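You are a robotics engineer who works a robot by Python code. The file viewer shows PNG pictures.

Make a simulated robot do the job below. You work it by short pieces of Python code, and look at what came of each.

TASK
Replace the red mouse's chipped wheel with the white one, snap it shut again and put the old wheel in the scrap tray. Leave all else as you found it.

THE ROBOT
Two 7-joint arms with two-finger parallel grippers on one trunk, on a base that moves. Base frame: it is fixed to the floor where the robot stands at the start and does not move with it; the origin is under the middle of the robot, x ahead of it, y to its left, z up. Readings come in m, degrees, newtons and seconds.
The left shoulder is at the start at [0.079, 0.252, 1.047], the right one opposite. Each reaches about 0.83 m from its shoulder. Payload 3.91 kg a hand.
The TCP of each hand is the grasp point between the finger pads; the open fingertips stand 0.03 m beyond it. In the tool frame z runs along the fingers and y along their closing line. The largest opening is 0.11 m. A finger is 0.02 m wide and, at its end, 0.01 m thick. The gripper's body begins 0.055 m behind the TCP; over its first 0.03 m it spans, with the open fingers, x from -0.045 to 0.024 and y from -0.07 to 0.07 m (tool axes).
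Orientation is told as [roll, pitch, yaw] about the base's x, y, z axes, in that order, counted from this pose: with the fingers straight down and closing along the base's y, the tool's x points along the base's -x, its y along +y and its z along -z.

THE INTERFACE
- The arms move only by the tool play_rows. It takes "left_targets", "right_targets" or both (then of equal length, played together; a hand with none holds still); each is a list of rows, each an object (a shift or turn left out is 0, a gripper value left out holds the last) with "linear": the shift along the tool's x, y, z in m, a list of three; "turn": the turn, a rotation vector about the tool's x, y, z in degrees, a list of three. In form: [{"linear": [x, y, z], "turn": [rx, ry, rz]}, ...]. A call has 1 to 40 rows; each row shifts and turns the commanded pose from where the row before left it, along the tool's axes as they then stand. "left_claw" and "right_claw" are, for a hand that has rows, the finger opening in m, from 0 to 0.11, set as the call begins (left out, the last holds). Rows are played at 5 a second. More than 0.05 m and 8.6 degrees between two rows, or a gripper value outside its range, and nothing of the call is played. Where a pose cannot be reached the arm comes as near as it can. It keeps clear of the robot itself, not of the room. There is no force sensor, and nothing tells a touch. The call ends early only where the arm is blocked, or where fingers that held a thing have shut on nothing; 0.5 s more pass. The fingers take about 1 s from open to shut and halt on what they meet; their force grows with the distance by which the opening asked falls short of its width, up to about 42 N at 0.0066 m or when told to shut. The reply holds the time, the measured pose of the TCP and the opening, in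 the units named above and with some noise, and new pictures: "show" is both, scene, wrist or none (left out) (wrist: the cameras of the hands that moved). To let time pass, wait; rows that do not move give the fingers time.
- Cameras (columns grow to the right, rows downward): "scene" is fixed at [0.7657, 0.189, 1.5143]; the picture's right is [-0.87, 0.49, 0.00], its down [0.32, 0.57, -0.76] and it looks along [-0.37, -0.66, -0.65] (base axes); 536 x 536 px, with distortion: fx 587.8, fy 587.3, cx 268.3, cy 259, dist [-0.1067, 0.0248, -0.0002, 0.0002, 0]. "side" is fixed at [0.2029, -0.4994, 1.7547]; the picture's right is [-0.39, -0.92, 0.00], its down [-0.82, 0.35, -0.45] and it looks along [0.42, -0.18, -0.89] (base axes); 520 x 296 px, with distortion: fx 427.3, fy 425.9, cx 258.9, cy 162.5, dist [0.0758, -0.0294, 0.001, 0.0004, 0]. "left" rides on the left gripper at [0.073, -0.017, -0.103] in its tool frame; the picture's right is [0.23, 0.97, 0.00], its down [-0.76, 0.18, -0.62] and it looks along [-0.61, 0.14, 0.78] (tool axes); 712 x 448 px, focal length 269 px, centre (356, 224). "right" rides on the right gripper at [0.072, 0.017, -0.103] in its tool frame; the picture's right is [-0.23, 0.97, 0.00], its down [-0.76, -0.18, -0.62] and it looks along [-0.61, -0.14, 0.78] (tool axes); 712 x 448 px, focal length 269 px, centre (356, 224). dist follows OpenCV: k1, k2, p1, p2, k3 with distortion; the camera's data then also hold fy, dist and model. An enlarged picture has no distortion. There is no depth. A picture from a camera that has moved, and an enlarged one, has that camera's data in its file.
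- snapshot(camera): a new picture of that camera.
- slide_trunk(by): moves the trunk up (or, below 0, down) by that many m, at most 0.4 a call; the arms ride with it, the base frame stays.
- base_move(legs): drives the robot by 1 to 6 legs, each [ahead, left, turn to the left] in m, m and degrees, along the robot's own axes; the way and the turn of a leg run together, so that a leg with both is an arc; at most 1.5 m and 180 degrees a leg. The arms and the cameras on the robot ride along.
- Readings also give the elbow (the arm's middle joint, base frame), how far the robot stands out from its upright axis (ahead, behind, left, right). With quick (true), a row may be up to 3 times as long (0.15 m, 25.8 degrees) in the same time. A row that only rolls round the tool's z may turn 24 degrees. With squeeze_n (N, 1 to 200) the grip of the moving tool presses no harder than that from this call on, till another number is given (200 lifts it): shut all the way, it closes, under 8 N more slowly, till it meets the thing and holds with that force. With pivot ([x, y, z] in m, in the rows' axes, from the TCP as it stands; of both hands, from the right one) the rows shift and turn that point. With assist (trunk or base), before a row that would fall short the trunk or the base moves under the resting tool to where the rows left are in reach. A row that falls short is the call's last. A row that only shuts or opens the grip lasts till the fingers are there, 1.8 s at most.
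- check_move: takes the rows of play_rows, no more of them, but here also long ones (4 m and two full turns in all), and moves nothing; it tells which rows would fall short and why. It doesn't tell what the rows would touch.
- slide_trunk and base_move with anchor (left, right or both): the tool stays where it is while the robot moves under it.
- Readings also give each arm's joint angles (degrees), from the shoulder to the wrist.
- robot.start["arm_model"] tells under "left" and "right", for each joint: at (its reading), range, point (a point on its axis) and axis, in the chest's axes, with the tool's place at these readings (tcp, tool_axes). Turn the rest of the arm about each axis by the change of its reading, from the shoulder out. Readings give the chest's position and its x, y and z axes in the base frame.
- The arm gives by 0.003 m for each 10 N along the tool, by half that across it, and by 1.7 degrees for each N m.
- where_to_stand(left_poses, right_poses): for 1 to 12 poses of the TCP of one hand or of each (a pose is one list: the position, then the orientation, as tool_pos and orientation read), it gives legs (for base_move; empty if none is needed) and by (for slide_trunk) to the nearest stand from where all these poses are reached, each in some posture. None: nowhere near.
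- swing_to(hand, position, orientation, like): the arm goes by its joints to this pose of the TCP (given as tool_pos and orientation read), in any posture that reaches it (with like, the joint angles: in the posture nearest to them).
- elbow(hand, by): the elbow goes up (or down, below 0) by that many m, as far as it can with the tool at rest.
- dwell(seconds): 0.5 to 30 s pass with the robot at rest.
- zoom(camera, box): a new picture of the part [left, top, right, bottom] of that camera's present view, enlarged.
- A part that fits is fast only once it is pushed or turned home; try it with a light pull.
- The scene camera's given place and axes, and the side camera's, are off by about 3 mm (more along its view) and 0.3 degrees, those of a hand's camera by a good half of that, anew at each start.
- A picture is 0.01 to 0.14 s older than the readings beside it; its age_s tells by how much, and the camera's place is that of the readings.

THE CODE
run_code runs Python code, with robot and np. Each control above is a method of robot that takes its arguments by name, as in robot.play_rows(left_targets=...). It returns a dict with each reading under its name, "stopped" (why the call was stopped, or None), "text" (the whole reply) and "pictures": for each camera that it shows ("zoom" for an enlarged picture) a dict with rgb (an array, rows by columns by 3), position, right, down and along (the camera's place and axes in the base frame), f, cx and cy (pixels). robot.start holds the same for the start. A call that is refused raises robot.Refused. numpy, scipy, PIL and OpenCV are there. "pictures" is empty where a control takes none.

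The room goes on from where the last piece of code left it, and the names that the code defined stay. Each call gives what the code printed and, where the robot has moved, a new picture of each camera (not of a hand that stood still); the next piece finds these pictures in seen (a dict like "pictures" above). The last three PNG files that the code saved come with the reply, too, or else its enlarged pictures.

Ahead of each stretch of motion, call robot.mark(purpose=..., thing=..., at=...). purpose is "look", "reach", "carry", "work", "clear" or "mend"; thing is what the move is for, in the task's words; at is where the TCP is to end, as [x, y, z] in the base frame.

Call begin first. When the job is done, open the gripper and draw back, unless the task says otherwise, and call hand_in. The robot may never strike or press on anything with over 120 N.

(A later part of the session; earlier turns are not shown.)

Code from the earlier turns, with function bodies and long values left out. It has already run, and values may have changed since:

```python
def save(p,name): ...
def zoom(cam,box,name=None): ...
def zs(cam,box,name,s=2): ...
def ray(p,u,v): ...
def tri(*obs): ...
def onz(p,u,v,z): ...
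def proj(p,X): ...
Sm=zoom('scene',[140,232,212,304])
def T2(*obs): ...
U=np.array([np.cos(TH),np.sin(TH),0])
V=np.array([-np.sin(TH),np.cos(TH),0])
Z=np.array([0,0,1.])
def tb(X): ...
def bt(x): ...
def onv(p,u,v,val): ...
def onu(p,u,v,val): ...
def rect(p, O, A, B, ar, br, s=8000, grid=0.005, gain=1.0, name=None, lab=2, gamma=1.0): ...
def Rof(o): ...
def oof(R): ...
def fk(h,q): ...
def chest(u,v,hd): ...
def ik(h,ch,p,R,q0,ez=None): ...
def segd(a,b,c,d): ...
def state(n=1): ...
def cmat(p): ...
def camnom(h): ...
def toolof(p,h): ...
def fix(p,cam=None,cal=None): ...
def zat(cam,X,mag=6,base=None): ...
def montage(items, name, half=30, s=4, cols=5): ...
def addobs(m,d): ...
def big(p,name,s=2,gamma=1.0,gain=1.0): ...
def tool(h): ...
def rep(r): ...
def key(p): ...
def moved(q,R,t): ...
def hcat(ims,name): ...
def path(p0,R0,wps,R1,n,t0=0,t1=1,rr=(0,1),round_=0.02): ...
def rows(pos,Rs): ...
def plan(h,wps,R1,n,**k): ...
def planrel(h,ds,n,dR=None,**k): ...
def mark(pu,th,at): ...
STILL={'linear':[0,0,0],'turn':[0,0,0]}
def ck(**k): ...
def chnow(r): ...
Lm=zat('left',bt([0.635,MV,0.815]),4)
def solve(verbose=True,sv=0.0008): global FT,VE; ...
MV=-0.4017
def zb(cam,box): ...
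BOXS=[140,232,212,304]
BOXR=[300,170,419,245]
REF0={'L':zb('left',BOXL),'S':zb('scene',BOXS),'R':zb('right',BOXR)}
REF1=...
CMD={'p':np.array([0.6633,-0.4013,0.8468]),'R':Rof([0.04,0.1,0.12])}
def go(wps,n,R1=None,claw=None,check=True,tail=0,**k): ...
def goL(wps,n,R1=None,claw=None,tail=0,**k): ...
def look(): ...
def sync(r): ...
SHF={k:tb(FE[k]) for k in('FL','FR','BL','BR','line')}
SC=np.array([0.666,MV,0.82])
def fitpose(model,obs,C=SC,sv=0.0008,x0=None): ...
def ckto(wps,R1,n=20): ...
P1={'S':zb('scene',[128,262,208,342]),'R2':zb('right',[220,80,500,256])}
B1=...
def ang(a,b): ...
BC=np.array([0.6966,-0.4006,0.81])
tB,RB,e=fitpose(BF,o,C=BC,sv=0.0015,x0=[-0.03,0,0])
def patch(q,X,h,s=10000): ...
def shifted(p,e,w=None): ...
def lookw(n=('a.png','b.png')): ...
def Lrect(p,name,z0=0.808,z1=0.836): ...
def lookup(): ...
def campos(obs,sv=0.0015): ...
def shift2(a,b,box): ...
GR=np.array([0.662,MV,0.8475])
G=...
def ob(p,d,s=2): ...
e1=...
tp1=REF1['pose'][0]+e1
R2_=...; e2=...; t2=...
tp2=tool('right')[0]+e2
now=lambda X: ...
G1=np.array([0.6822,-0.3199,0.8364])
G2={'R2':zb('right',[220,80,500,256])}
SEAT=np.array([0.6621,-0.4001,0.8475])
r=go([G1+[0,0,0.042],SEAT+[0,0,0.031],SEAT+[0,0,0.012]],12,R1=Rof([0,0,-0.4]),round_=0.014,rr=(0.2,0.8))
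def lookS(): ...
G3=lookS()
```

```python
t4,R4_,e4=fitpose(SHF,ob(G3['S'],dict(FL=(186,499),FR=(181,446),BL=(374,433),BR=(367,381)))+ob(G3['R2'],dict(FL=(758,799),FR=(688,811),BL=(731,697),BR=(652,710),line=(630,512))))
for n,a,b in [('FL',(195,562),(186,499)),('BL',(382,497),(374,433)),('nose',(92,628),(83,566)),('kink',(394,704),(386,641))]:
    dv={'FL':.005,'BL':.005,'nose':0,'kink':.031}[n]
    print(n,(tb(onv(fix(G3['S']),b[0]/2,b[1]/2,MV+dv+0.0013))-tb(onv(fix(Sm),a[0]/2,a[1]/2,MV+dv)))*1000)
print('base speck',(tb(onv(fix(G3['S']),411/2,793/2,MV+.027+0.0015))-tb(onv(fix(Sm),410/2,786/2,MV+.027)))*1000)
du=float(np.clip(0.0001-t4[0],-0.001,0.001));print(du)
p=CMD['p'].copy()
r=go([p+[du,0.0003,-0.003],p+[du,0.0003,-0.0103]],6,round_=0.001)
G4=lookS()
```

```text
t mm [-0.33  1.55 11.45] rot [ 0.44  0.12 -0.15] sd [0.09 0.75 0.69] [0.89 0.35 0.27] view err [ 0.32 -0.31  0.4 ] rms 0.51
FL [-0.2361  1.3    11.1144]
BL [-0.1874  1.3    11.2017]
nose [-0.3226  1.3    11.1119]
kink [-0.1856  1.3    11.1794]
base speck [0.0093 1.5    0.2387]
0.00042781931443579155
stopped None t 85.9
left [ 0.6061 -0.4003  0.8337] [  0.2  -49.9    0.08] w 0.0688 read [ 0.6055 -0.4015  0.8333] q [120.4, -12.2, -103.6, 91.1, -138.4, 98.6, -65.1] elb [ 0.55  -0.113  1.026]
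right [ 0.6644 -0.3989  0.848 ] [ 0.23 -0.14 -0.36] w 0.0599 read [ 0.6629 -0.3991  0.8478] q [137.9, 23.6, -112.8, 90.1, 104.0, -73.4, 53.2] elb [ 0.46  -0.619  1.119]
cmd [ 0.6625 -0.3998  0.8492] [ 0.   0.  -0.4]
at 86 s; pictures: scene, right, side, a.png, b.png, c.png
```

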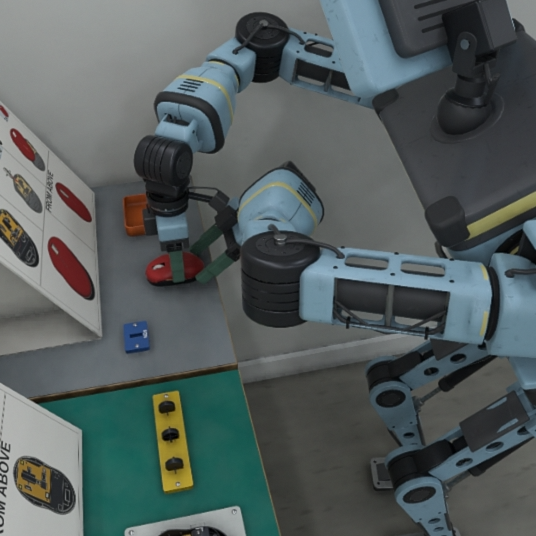

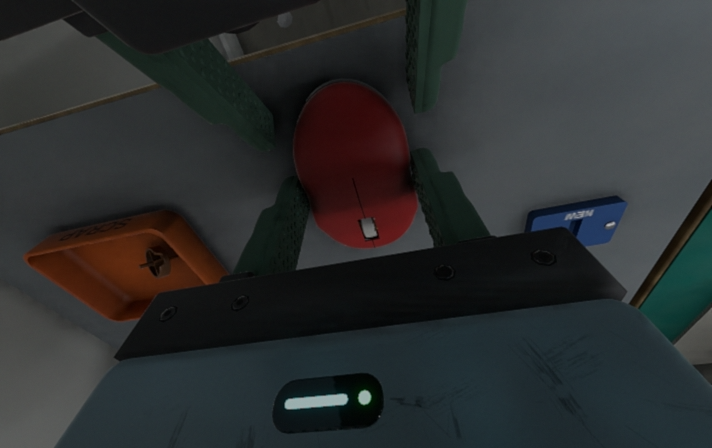

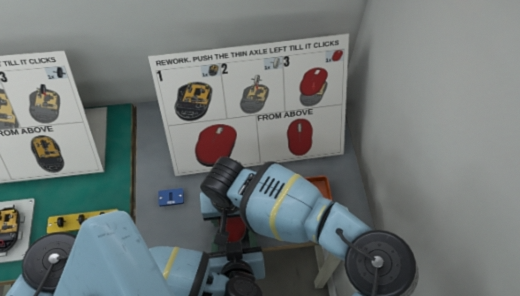

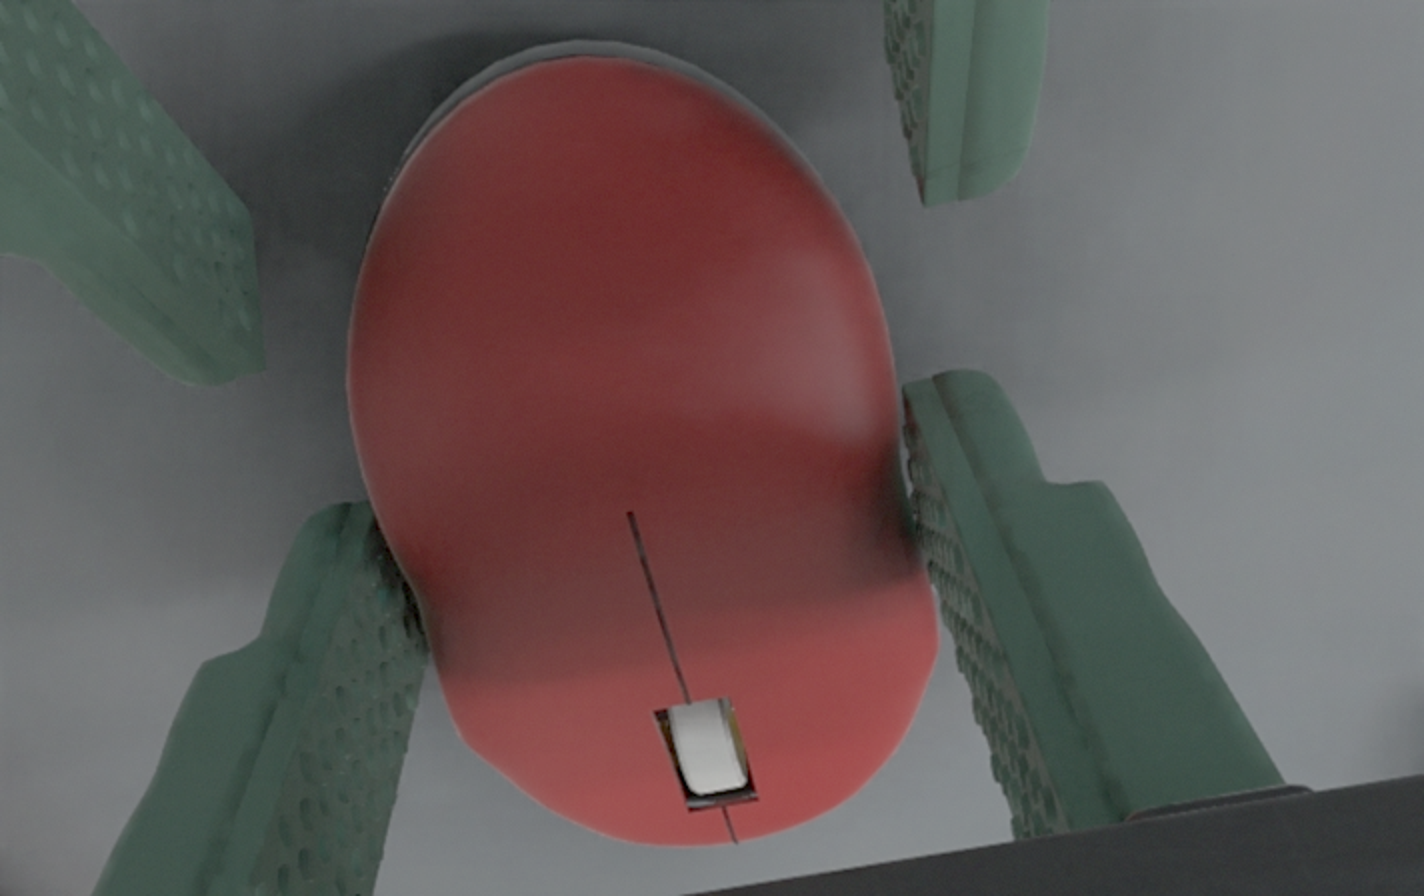

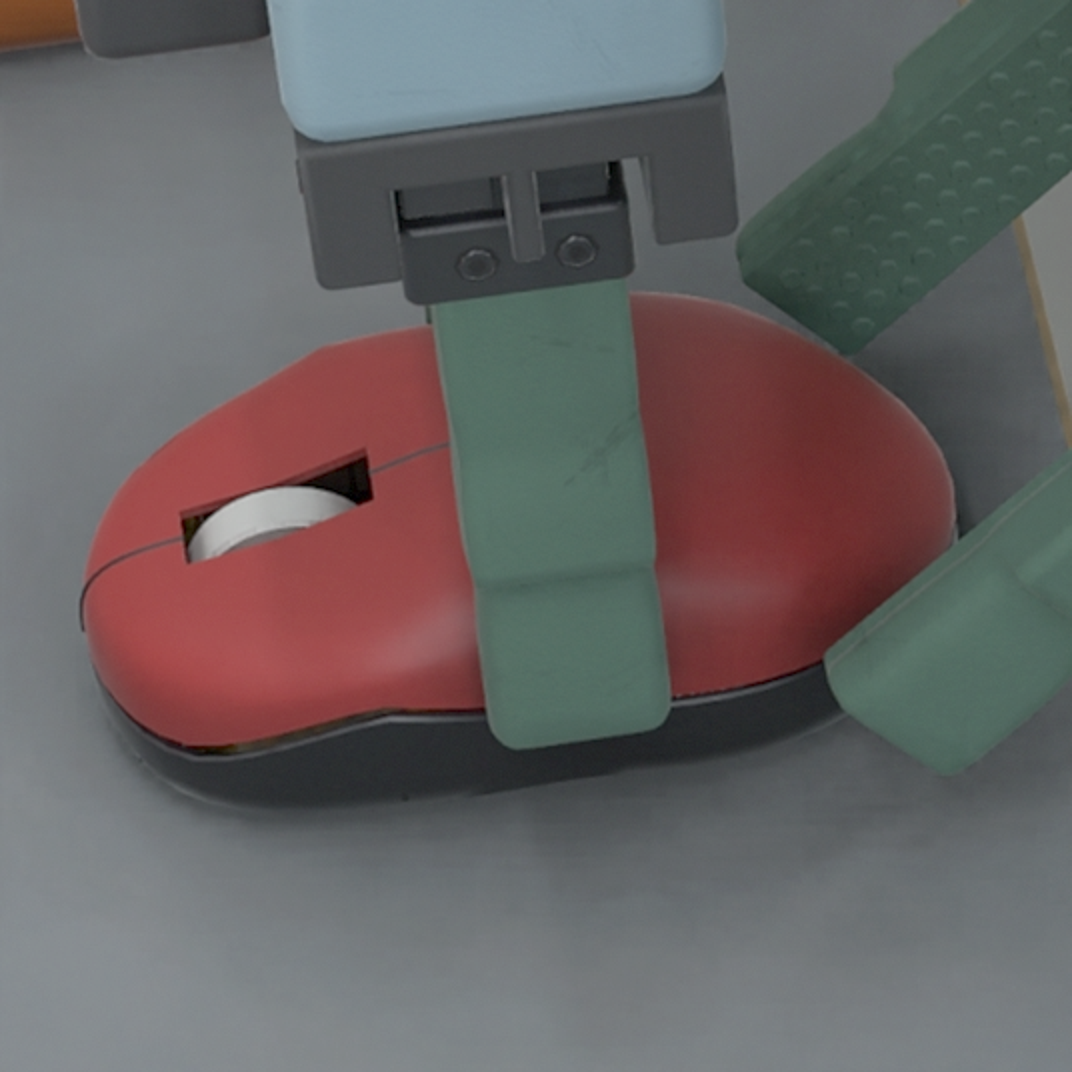

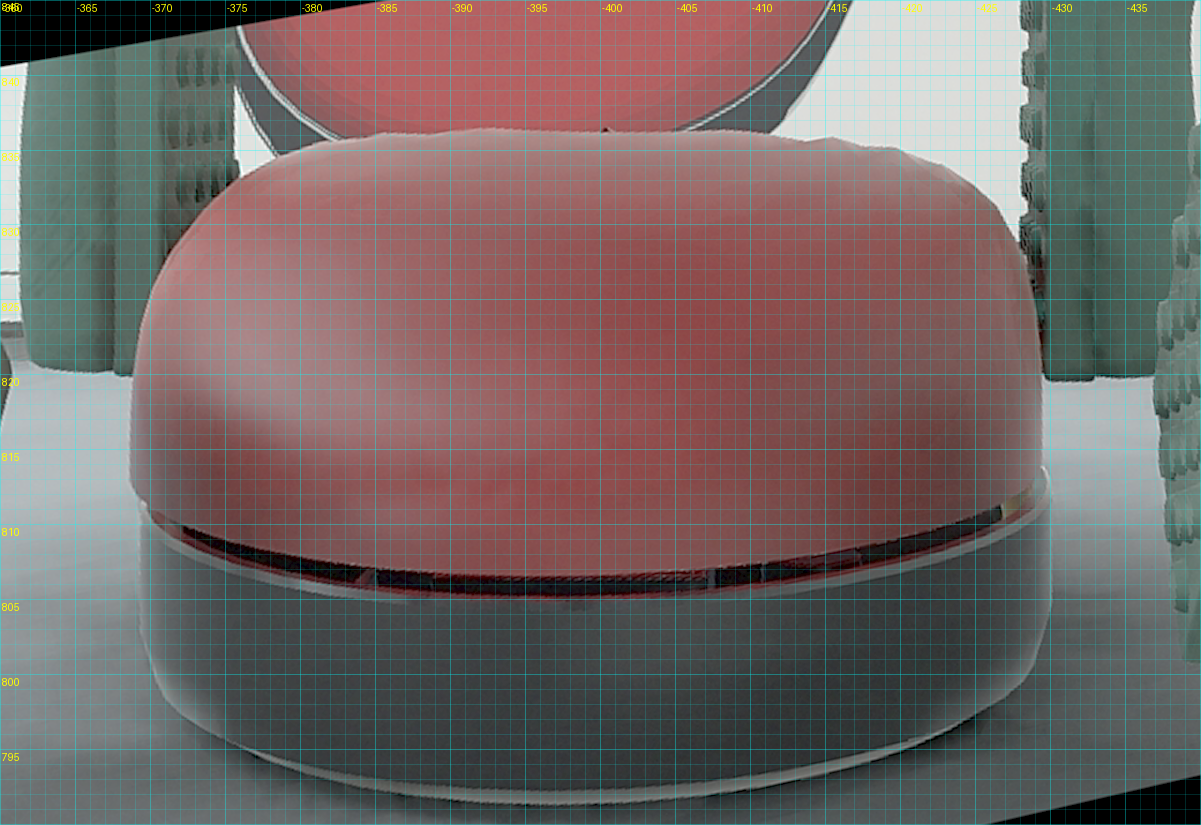

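```python
p=CMD['p'].copy()
mark('work','red shell of the mouse',p+[-0.0002,-0.0003,-0.0014])
r=go([p+[-0.0002,-0.0003,-0.0005],p+[-0.0002,-0.0003,-0.0075]],7,R1=Rof([0,0,0.1]),round_=0.0002,rr=(0,0.15))
G5=lookS()
```

```text
stopped None t 87.4
left [ 0.6058 -0.4005  0.8335] [  0.08 -50.01   0.2 ] w 0.0688 read [ 0.6062 -0.4016  0.8336] q [120.3, -12.2, -103.6, 91.1, -138.4, 98.6, -65.1] elb [ 0.55  -0.113  1.026]
right [ 0.6638 -0.4005  0.8469] [ 0.08 -0.39  0.12] w 0.0599 read [ 0.6632 -0.4     0.8464] q [137.6, 23.6, -112.8, 90.1, 103.5, -73.3, 52.9] elb [ 0.461 -0.618  1.116]
cmd [ 0.6623 -0.4001  0.8417] [0.  0.  0.1]
at 87 s; pictures: scene, side, a.png, b.png, c.png
```

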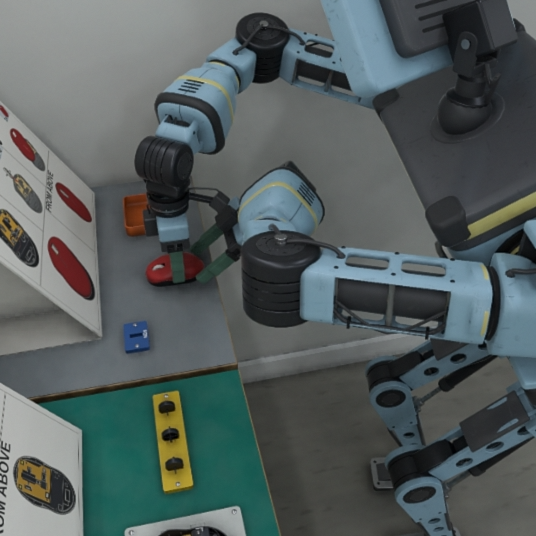

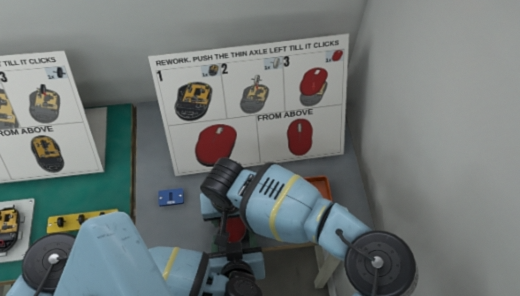

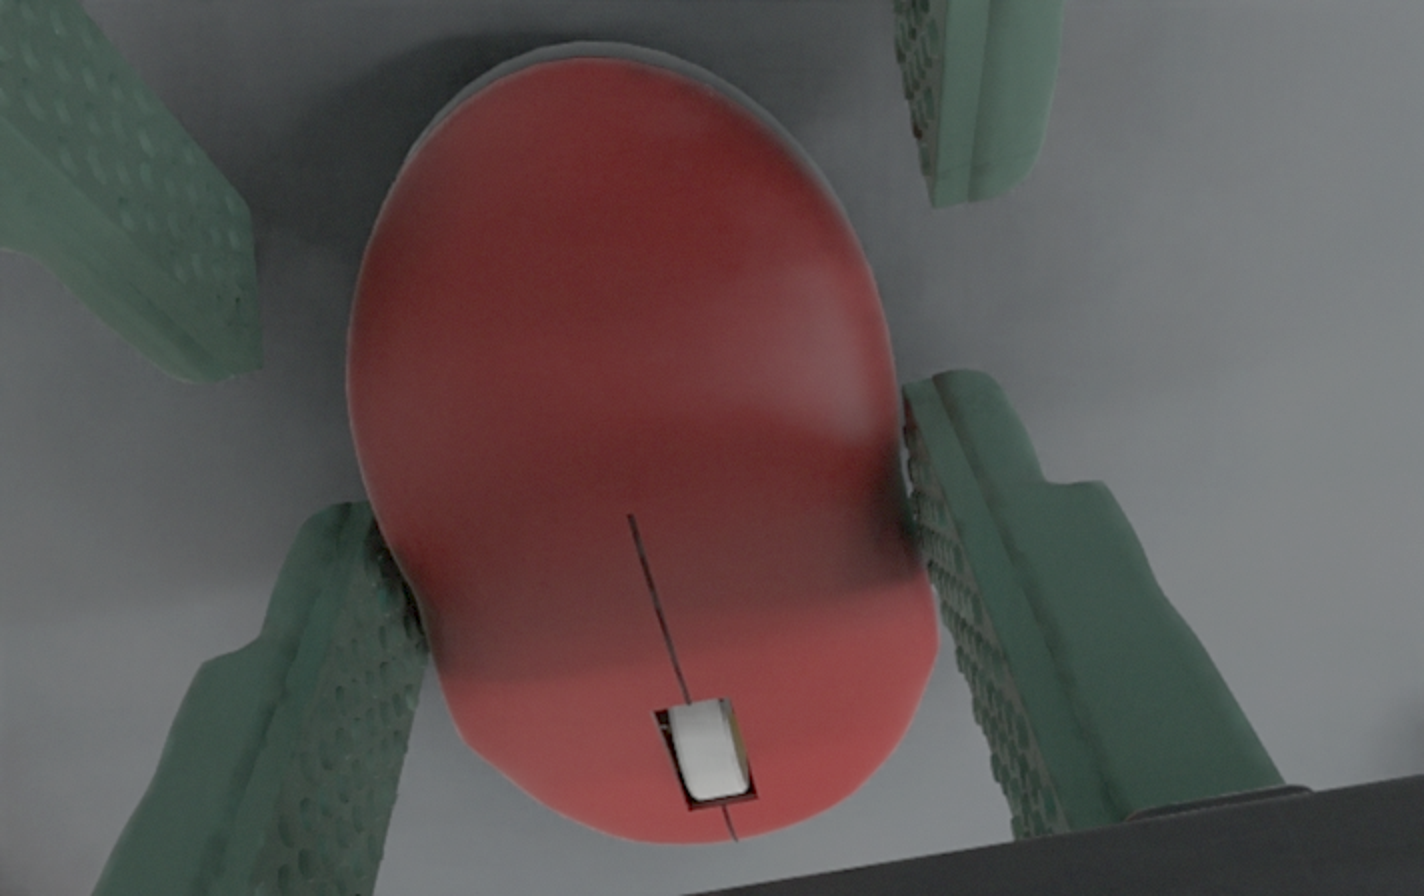

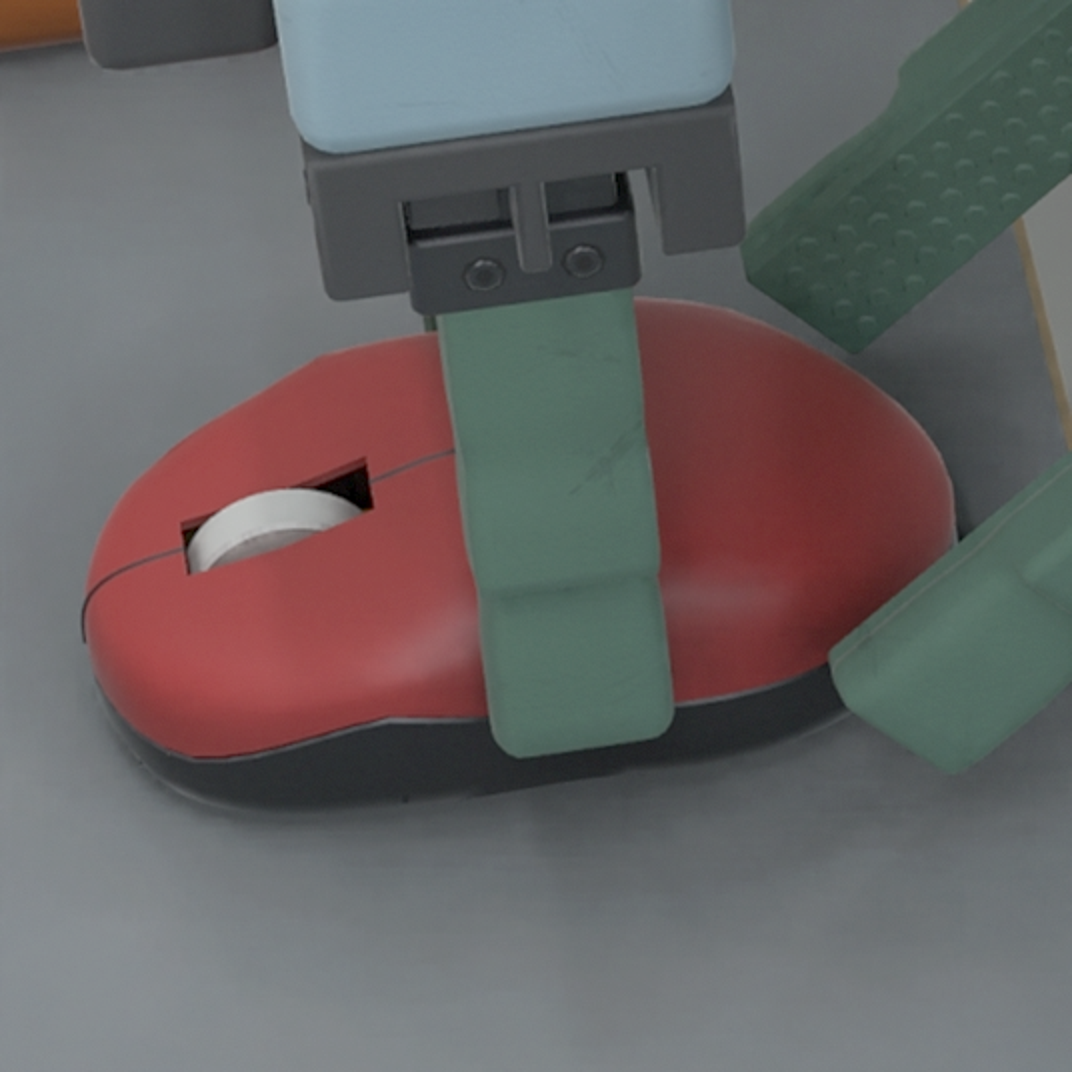

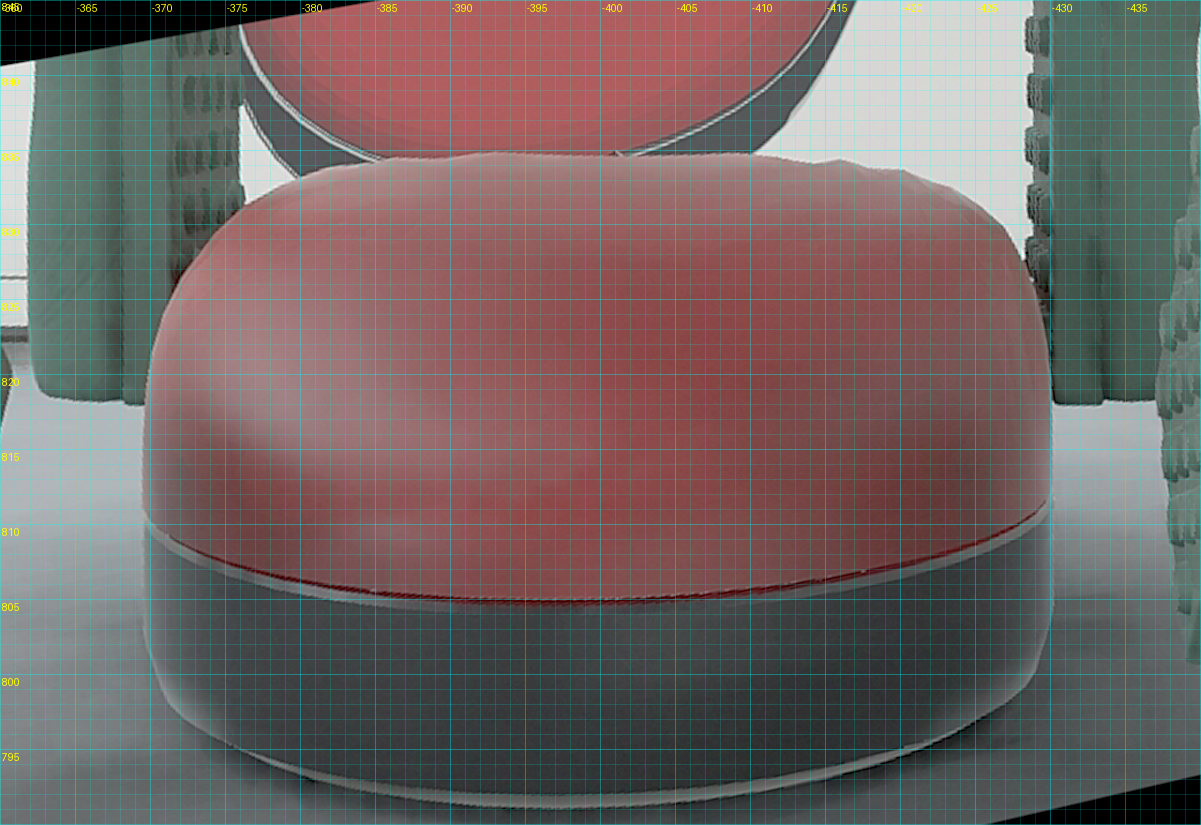

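```python
def seam(name='a.png'):
    Lz=zat('left',bt([0.614,-0.4008,0.807]),6)
    ims=[rect(fix(p),u*U,V,Z,(v+0.005,v-0.005),(0.797,0.813),s=40000,grid=0.001,lab=2,gamma=0.5) for p,u,v in[(Lm,0.6135,MV),(REF0['L'],0.6135,MV),(Lz,0.6143,-0.4)]]
    hcat(ims,name)
    S=zb('scene',BOXS)
    for nm,box in[('slot front',(75,245,100,295)),('nose line',(35,270,80,320)),('kink',(170,350,225,372)),('speck',(195,385,215,402)),('front rim',(60,345,120,400))]:print(nm,shift2(Sm,S,box))
    cr=lambda p,dx,dy:big({'rgb':p['rgb'][300+dy:420+dy,35+dx:265+dx]},'b.png',s=3,gamma=.55)
    hcat([cr(Sm,0,0),cr(S,-3,5)],'b.png');return Lz,S
Lz1,S1=seam()
```

```text
slot front [-4.6   6.3   0.93]
nose line [-4.14  6.53  0.99]
kink [-1.69  5.89  0.99]
speck [-2.27  6.29  1.  ]
front rim [-3.09  6.9   1.  ]
at 87 s; pictures: a.png, b.png
```

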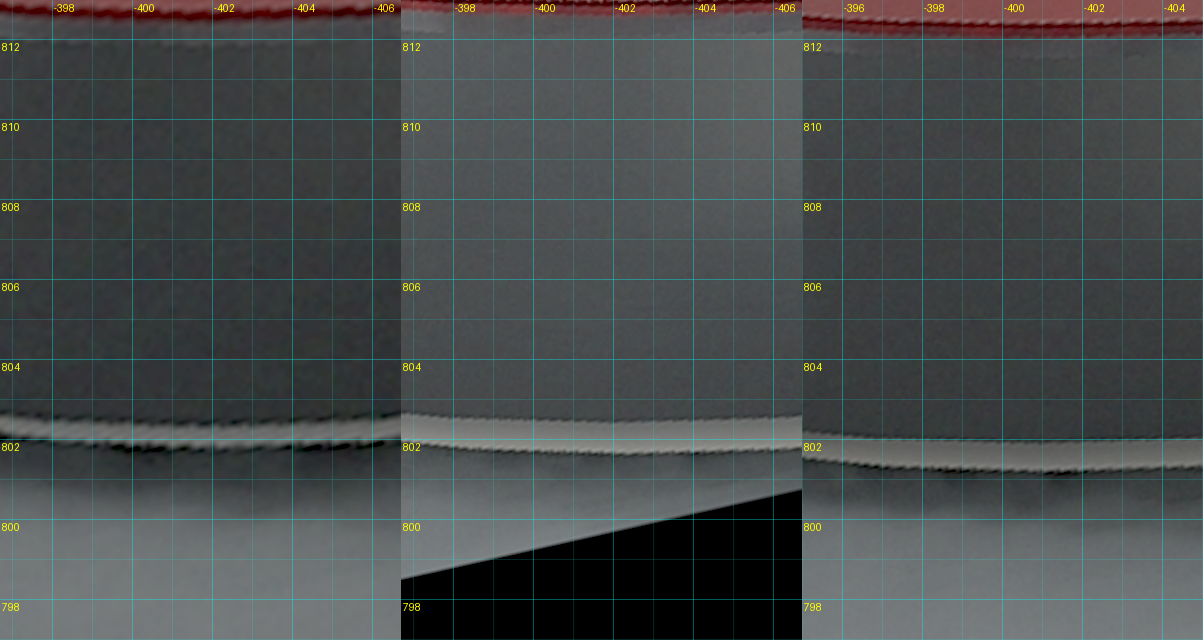

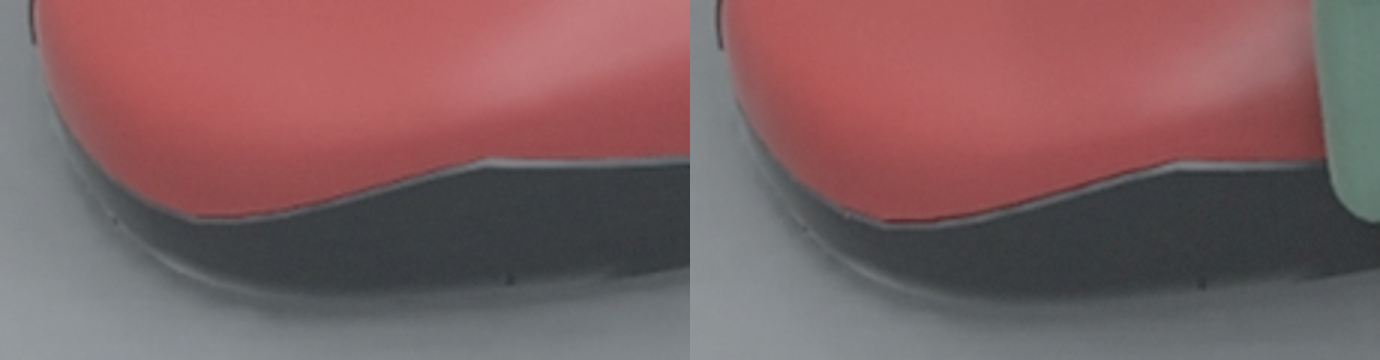

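```python
p=CMD['p'].copy()
r=go([p+[0,0,-0.004]],4)
def seam(prev=()):
    Lz=zat('left',bt([0.614,-0.4008,0.807]),6)
    ims=[rect(fix(p),u*U,V,Z,(v+0.002,v-0.002),(0.8095,0.8155),s=80000,grid=0.001,lab=2,gamma=0.5) for p,u,v in[(Lm,0.6135,MV),(REF0['L'],0.6135,MV)]+[(x,0.6143,-0.4) for x in list(prev)+[Lz]]]
    hcat(ims,'a.png')
    S=zb('scene',BOXS)
    for nm,box in[('slot front',(75,245,100,295)),('nose line',(35,270,80,320)),('kink',(170,350,225,372)),('speck',(195,385,215,402)),('front rim',(60,345,120,400))]:print(nm,shift2(Sm,S,box))
    big(S,'b.png',gamma=.6);return Lz,S
Lz2,S2=seam([Lz1])
G6=zb('right',[220,70,520,259]);print('shell in hand',shift2(G5['R2'],G6,(305,245,340,330)))
```

```text
stopped None t 88.3
left [ 0.6055 -0.4005  0.8338] [  0.07 -50.04   0.2 ] w 0.0688 read [ 0.606  -0.4015  0.8339] q [120.3, -12.2, -103.6, 91.1, -138.4, 98.6, -65.1] elb [ 0.55  -0.113  1.026]
right [ 0.6636 -0.4001  0.8486] [ 0.03 -0.87 -0.02] w 0.0599 read [ 0.6632 -0.3998  0.8462] q [137.6, 23.6, -112.8, 90.3, 103.1, -73.0, 53.2] elb [ 0.46  -0.619  1.117]
cmd [ 0.6623 -0.4001  0.8377] [0.  0.  0.1]
slot front [-5.16  7.31  0.94]
nose line [-4.24  7.11  0.98]
kink [-2.57  6.82  0.99]
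speck [-2.61  7.27  1.  ]
front rim [-5.02  7.16  0.99]
shell in hand [-0.05  0.29  0.99]
at 88 s; pictures: scene, side, a.png, b.png
```

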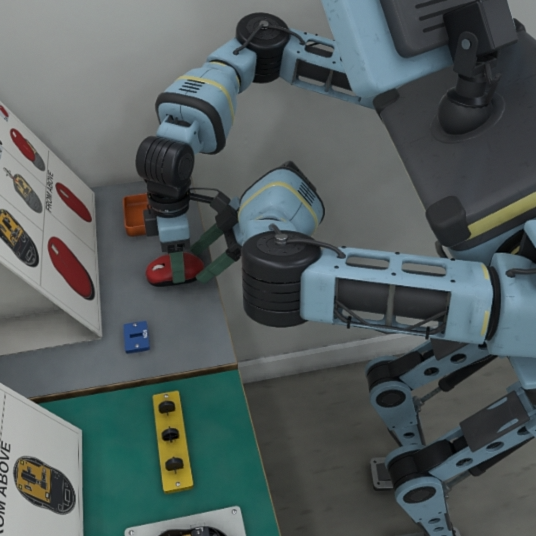

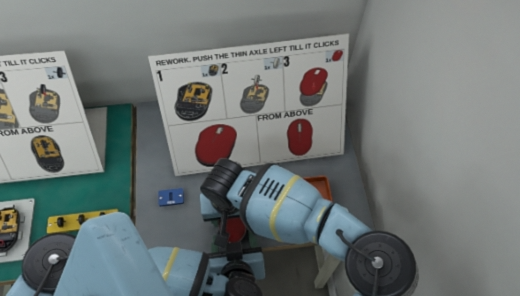

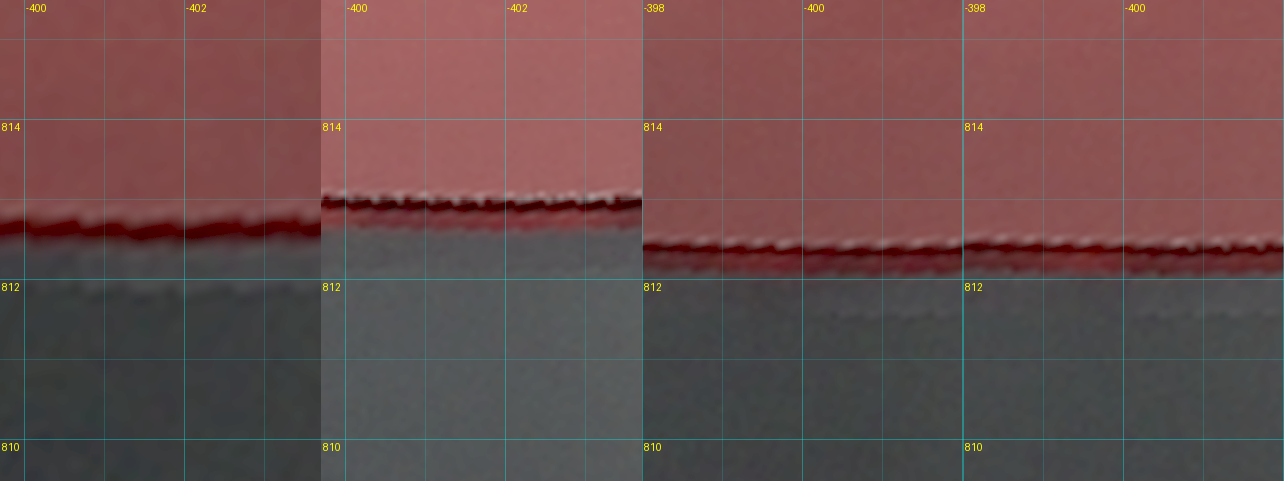

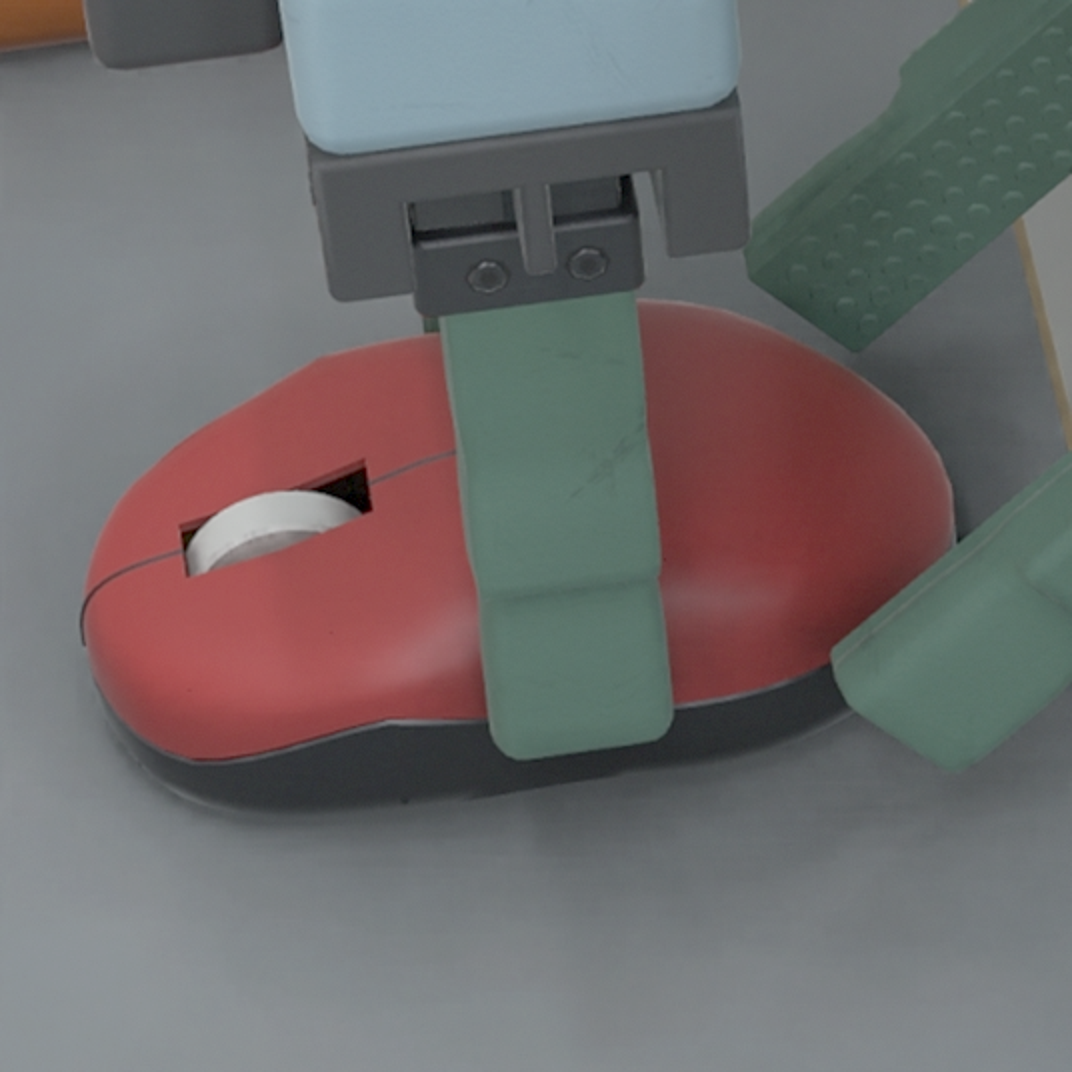

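```python
up=np.array([0.6623,-0.4001,0.8525])
mark('work','red shell of the mouse',up)
r=go([up],6)
G7=lookS();Lz3,S3=seam([Lz2])
```

```text
stopped None t 89.9
left [ 0.606  -0.3998  0.8338] [  0.01 -50.02   0.19] w 0.0688 read [ 0.6057 -0.4003  0.8335] q [120.6, -12.2, -103.4, 91.2, -138.3, 98.8, -65.2] elb [ 0.548 -0.113  1.027]
right [ 0.6645 -0.4     0.8518] [ 0.26 -0.31  0.04] w 0.0599 read [ 0.6634 -0.4006  0.8518] q [139.0, 23.5, -113.4, 90.2, 105.0, -73.1, 52.5] elb [ 0.457 -0.617  1.12 ]
cmd [ 0.6623 -0.4001  0.8525] [0.  0.  0.1]
slot front [-7.36 -7.05  0.94]
nose line [-6.85 -6.28  0.98]
kink [-4.44 -8.33  0.99]
speck [-20.55  -6.75   0.99]
front rim [-6.34 -6.05  0.98]
at 90 s; pictures: scene, right, side, c.png, a.png, b.png
```

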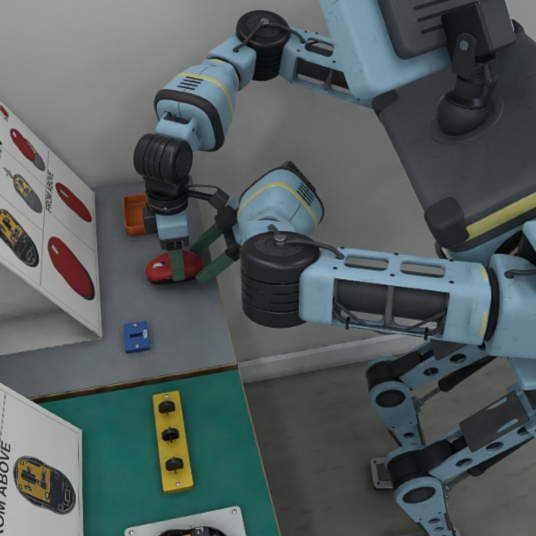

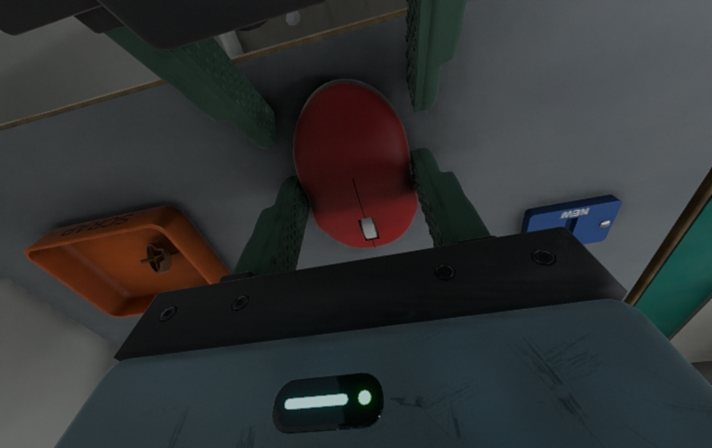

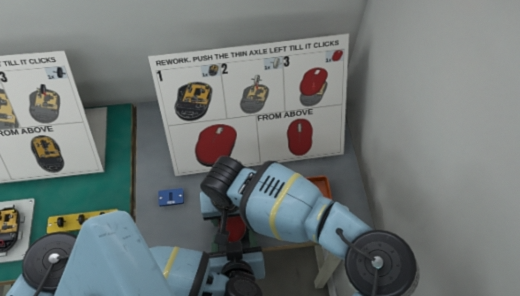

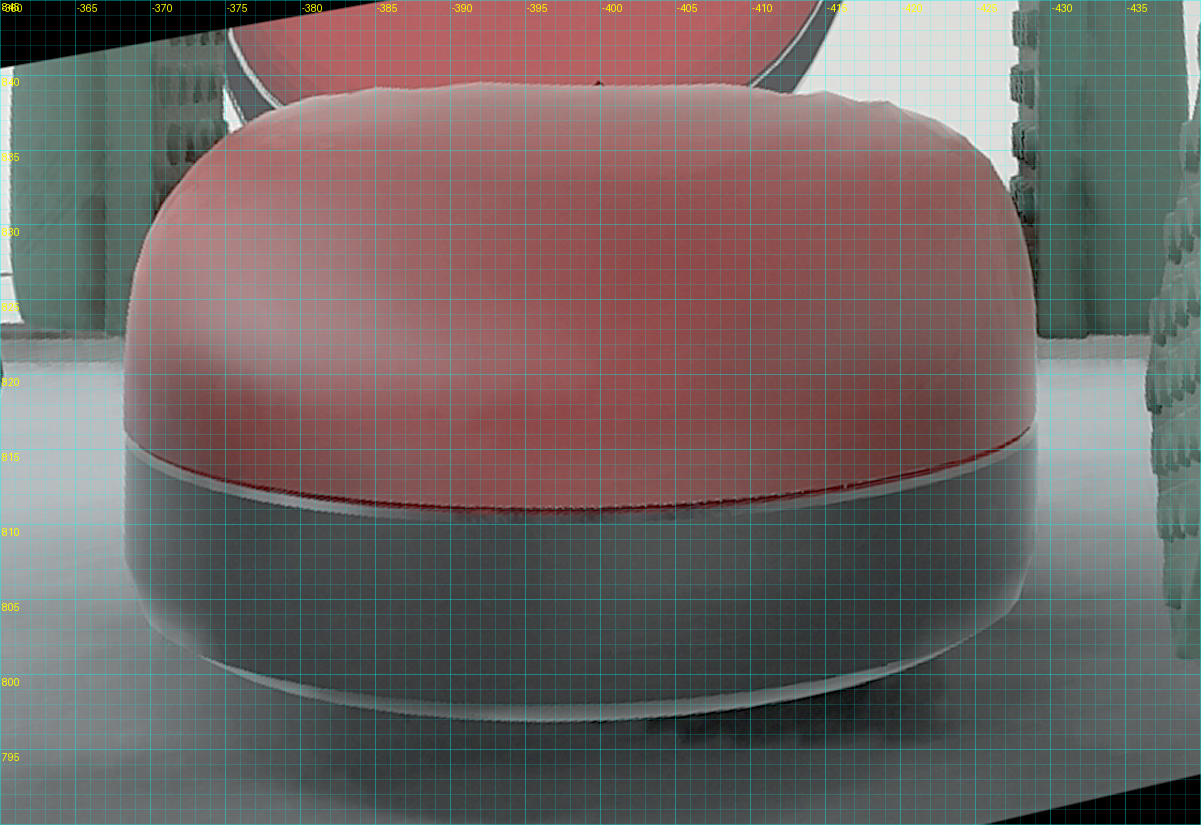

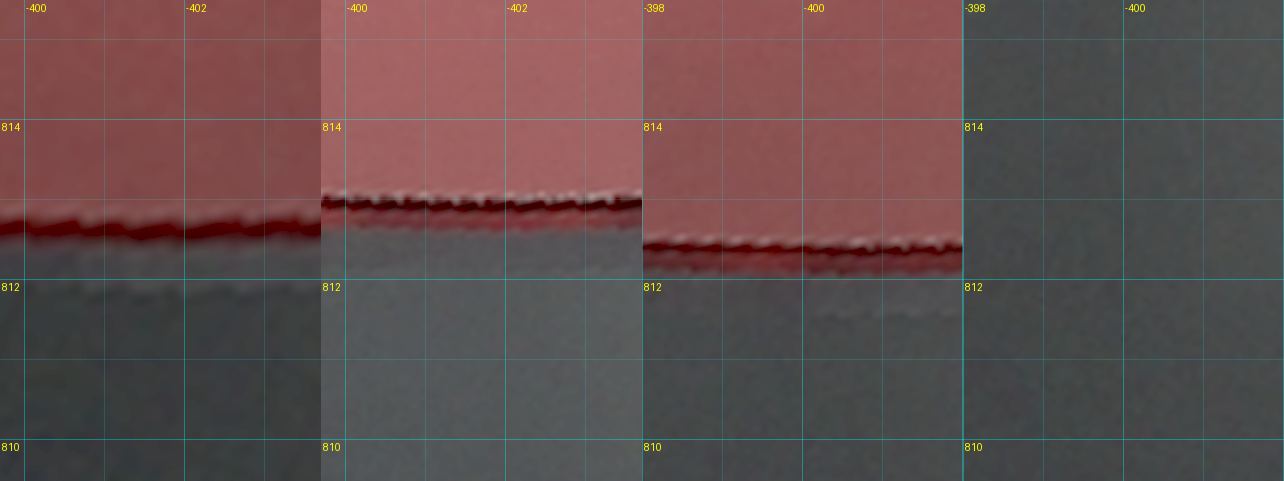

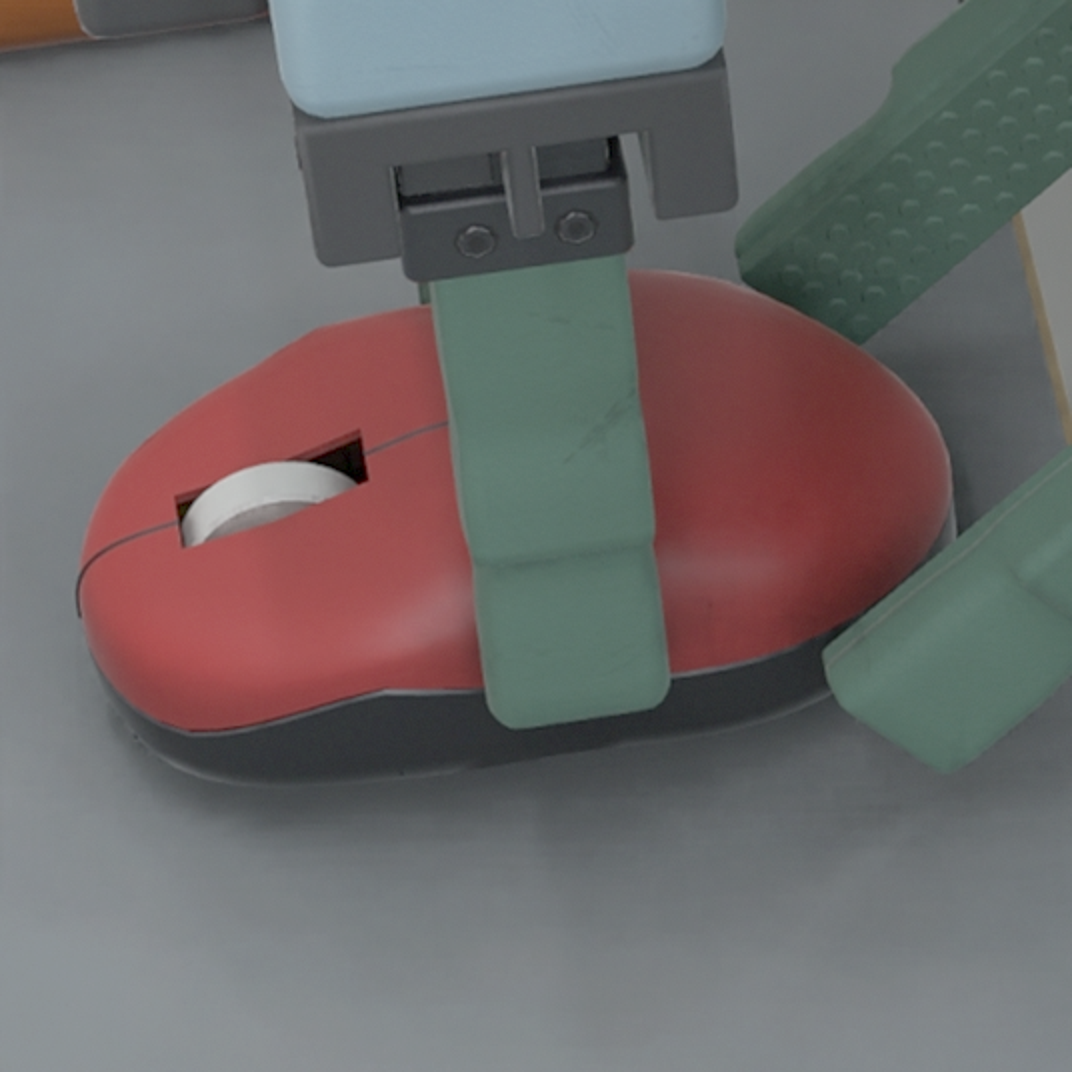

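```python
dn=np.array([0.6612,-0.4018,0.8472])
mark('carry','red mouse',dn)
r=go([dn],4,R1=Rof([-0.2,0.2,-0.2]))
Rn=zb('right',BOXR)
cr=lambda p:big({'rgb':p['rgb'][260:448,320:500]},'a.png',s=4,gamma=.5)
hcat([cr(REF1['R']),cr(Rn)],'a.png')
```

```text
stopped None t 90.9
left [ 0.6059 -0.3996  0.8336] [  0.02 -50.     0.2 ] w 0.0688 read [ 0.6056 -0.4001  0.8333] q [120.5, -12.2, -103.4, 91.2, -138.3, 98.7, -65.2] elb [ 0.548 -0.113  1.027]
right [ 0.6617 -0.4011  0.8481] [-0.11  0.    0.17] w 0.0599 read [ 0.661  -0.403   0.8481] q [138.6, 23.5, -113.6, 90.3, 104.6, -73.2, 52.5] elb [ 0.462 -0.619  1.117]
cmd [ 0.6612 -0.4018  0.8472] [-0.2  0.2 -0.2]
at 91 s; pictures: scene, right, side, a.png
```

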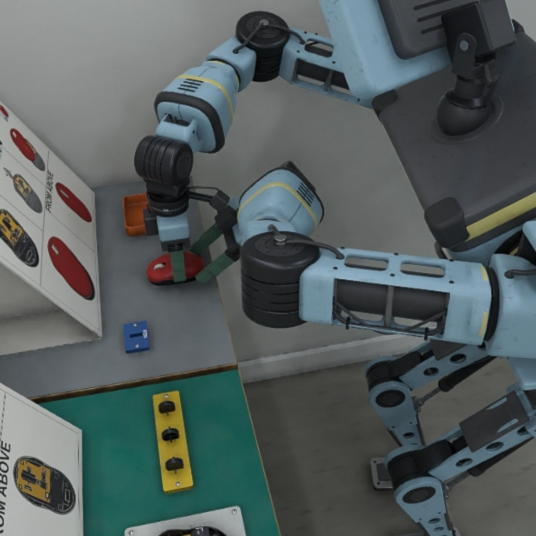

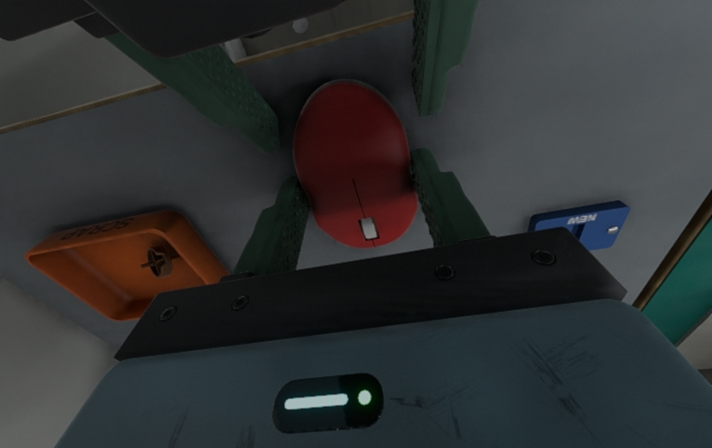

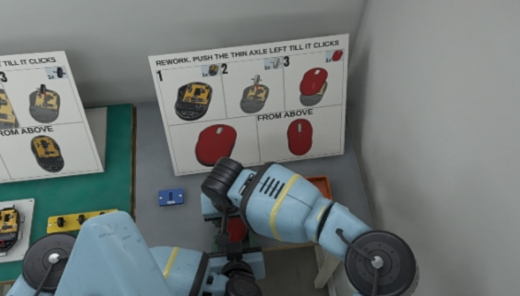

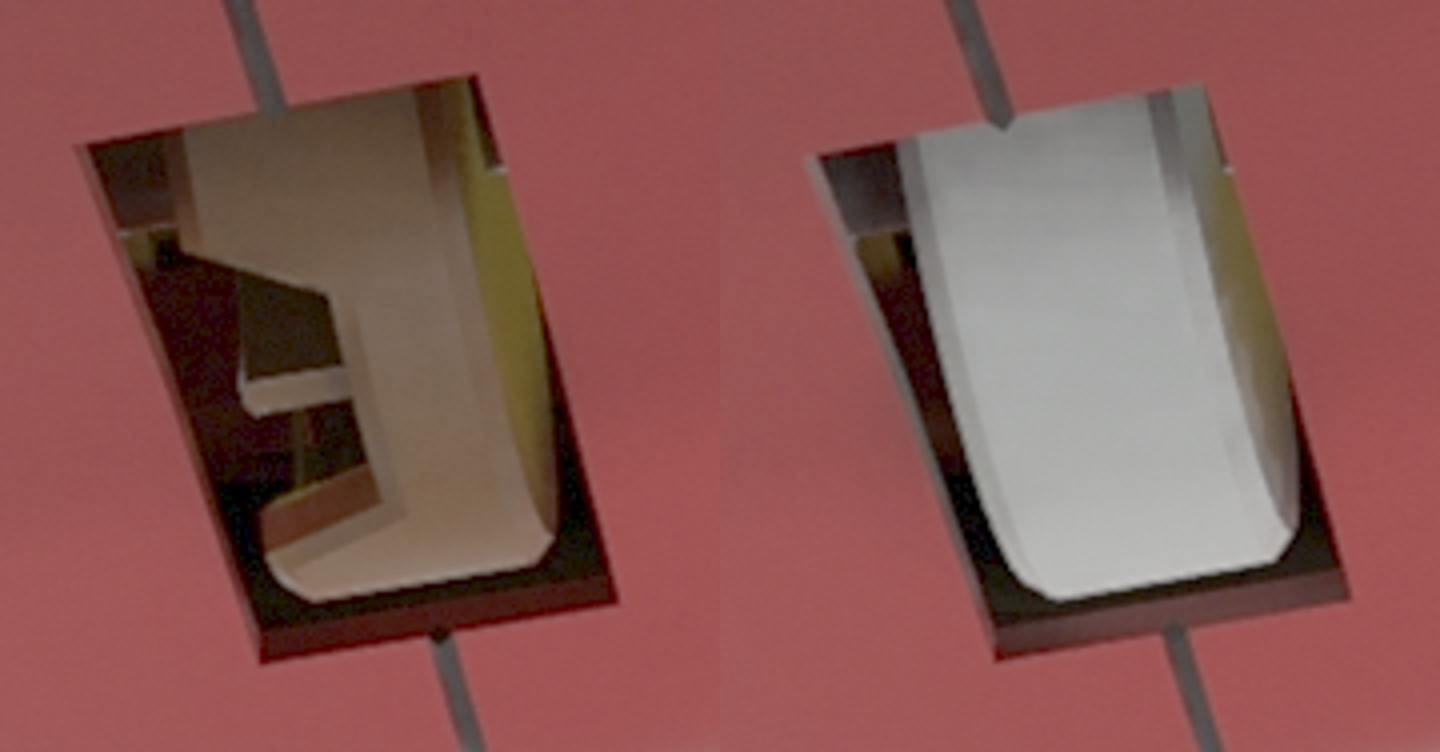

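```python
G8=zb('right',[220,70,520,259])
ims=[]
for n,X in[('hover',G4['R2']),('press1',G5['R2']),('press2',G6),('lifted',G7['R2']),('down',G8)]:
    print(n,'line',shift2(G6,X,(305,245,345,340)),'slot',shift2(G6,X,(338,401,385,425)),'wheel',shift2(G6,X,(343,372,375,401)))
    ims.append(big({'rgb':X['rgb'][340:415,320:388]},'a.png',s=4,gamma=.6))
hcat(ims,'a.png')
Lz4=zat('left',bt([0.614,-0.4017,0.807]),6)
hcat([rect(fix(p),u*U,V,Z,(v+0.0016,v-0.0016),(z-0.003,z+0.003),s=80000,grid=0.001,lab=2,gamma=0.5) for p,u,v,z in[(REF0['L'],0.6135,MV,0.8128),(Lz1,0.6143,-0.4,0.8123),(Lz2,0.6143,-0.4,0.8123),(Lz3,0.6143,-0.4,0.817),(Lz4,0.6135,MV,0.8123)]],'b.png')
```

```text
hover line [-0.17 -0.71  0.99] slot [0.2  1.98 0.97] wheel [-0.66 -2.58  0.98]
press1 line [ 0.04 -0.2   0.99] slot [-0.02  0.59  0.99] wheel [0.02 0.41 0.99]
press2 line [0. 0. 1.] slot [0.   0.02 1.  ] wheel [0.05 0.02 1.  ]
lifted line [ 0.06 -0.23  0.99] slot [-0.02  0.39  1.  ] wheel [0.02 0.3  1.  ]
down line [ 0.09 -0.27  0.99] slot [0.17 0.59 0.99] wheel [0.05 0.4  0.99]
at 91 s; pictures: a.png, b.png
```

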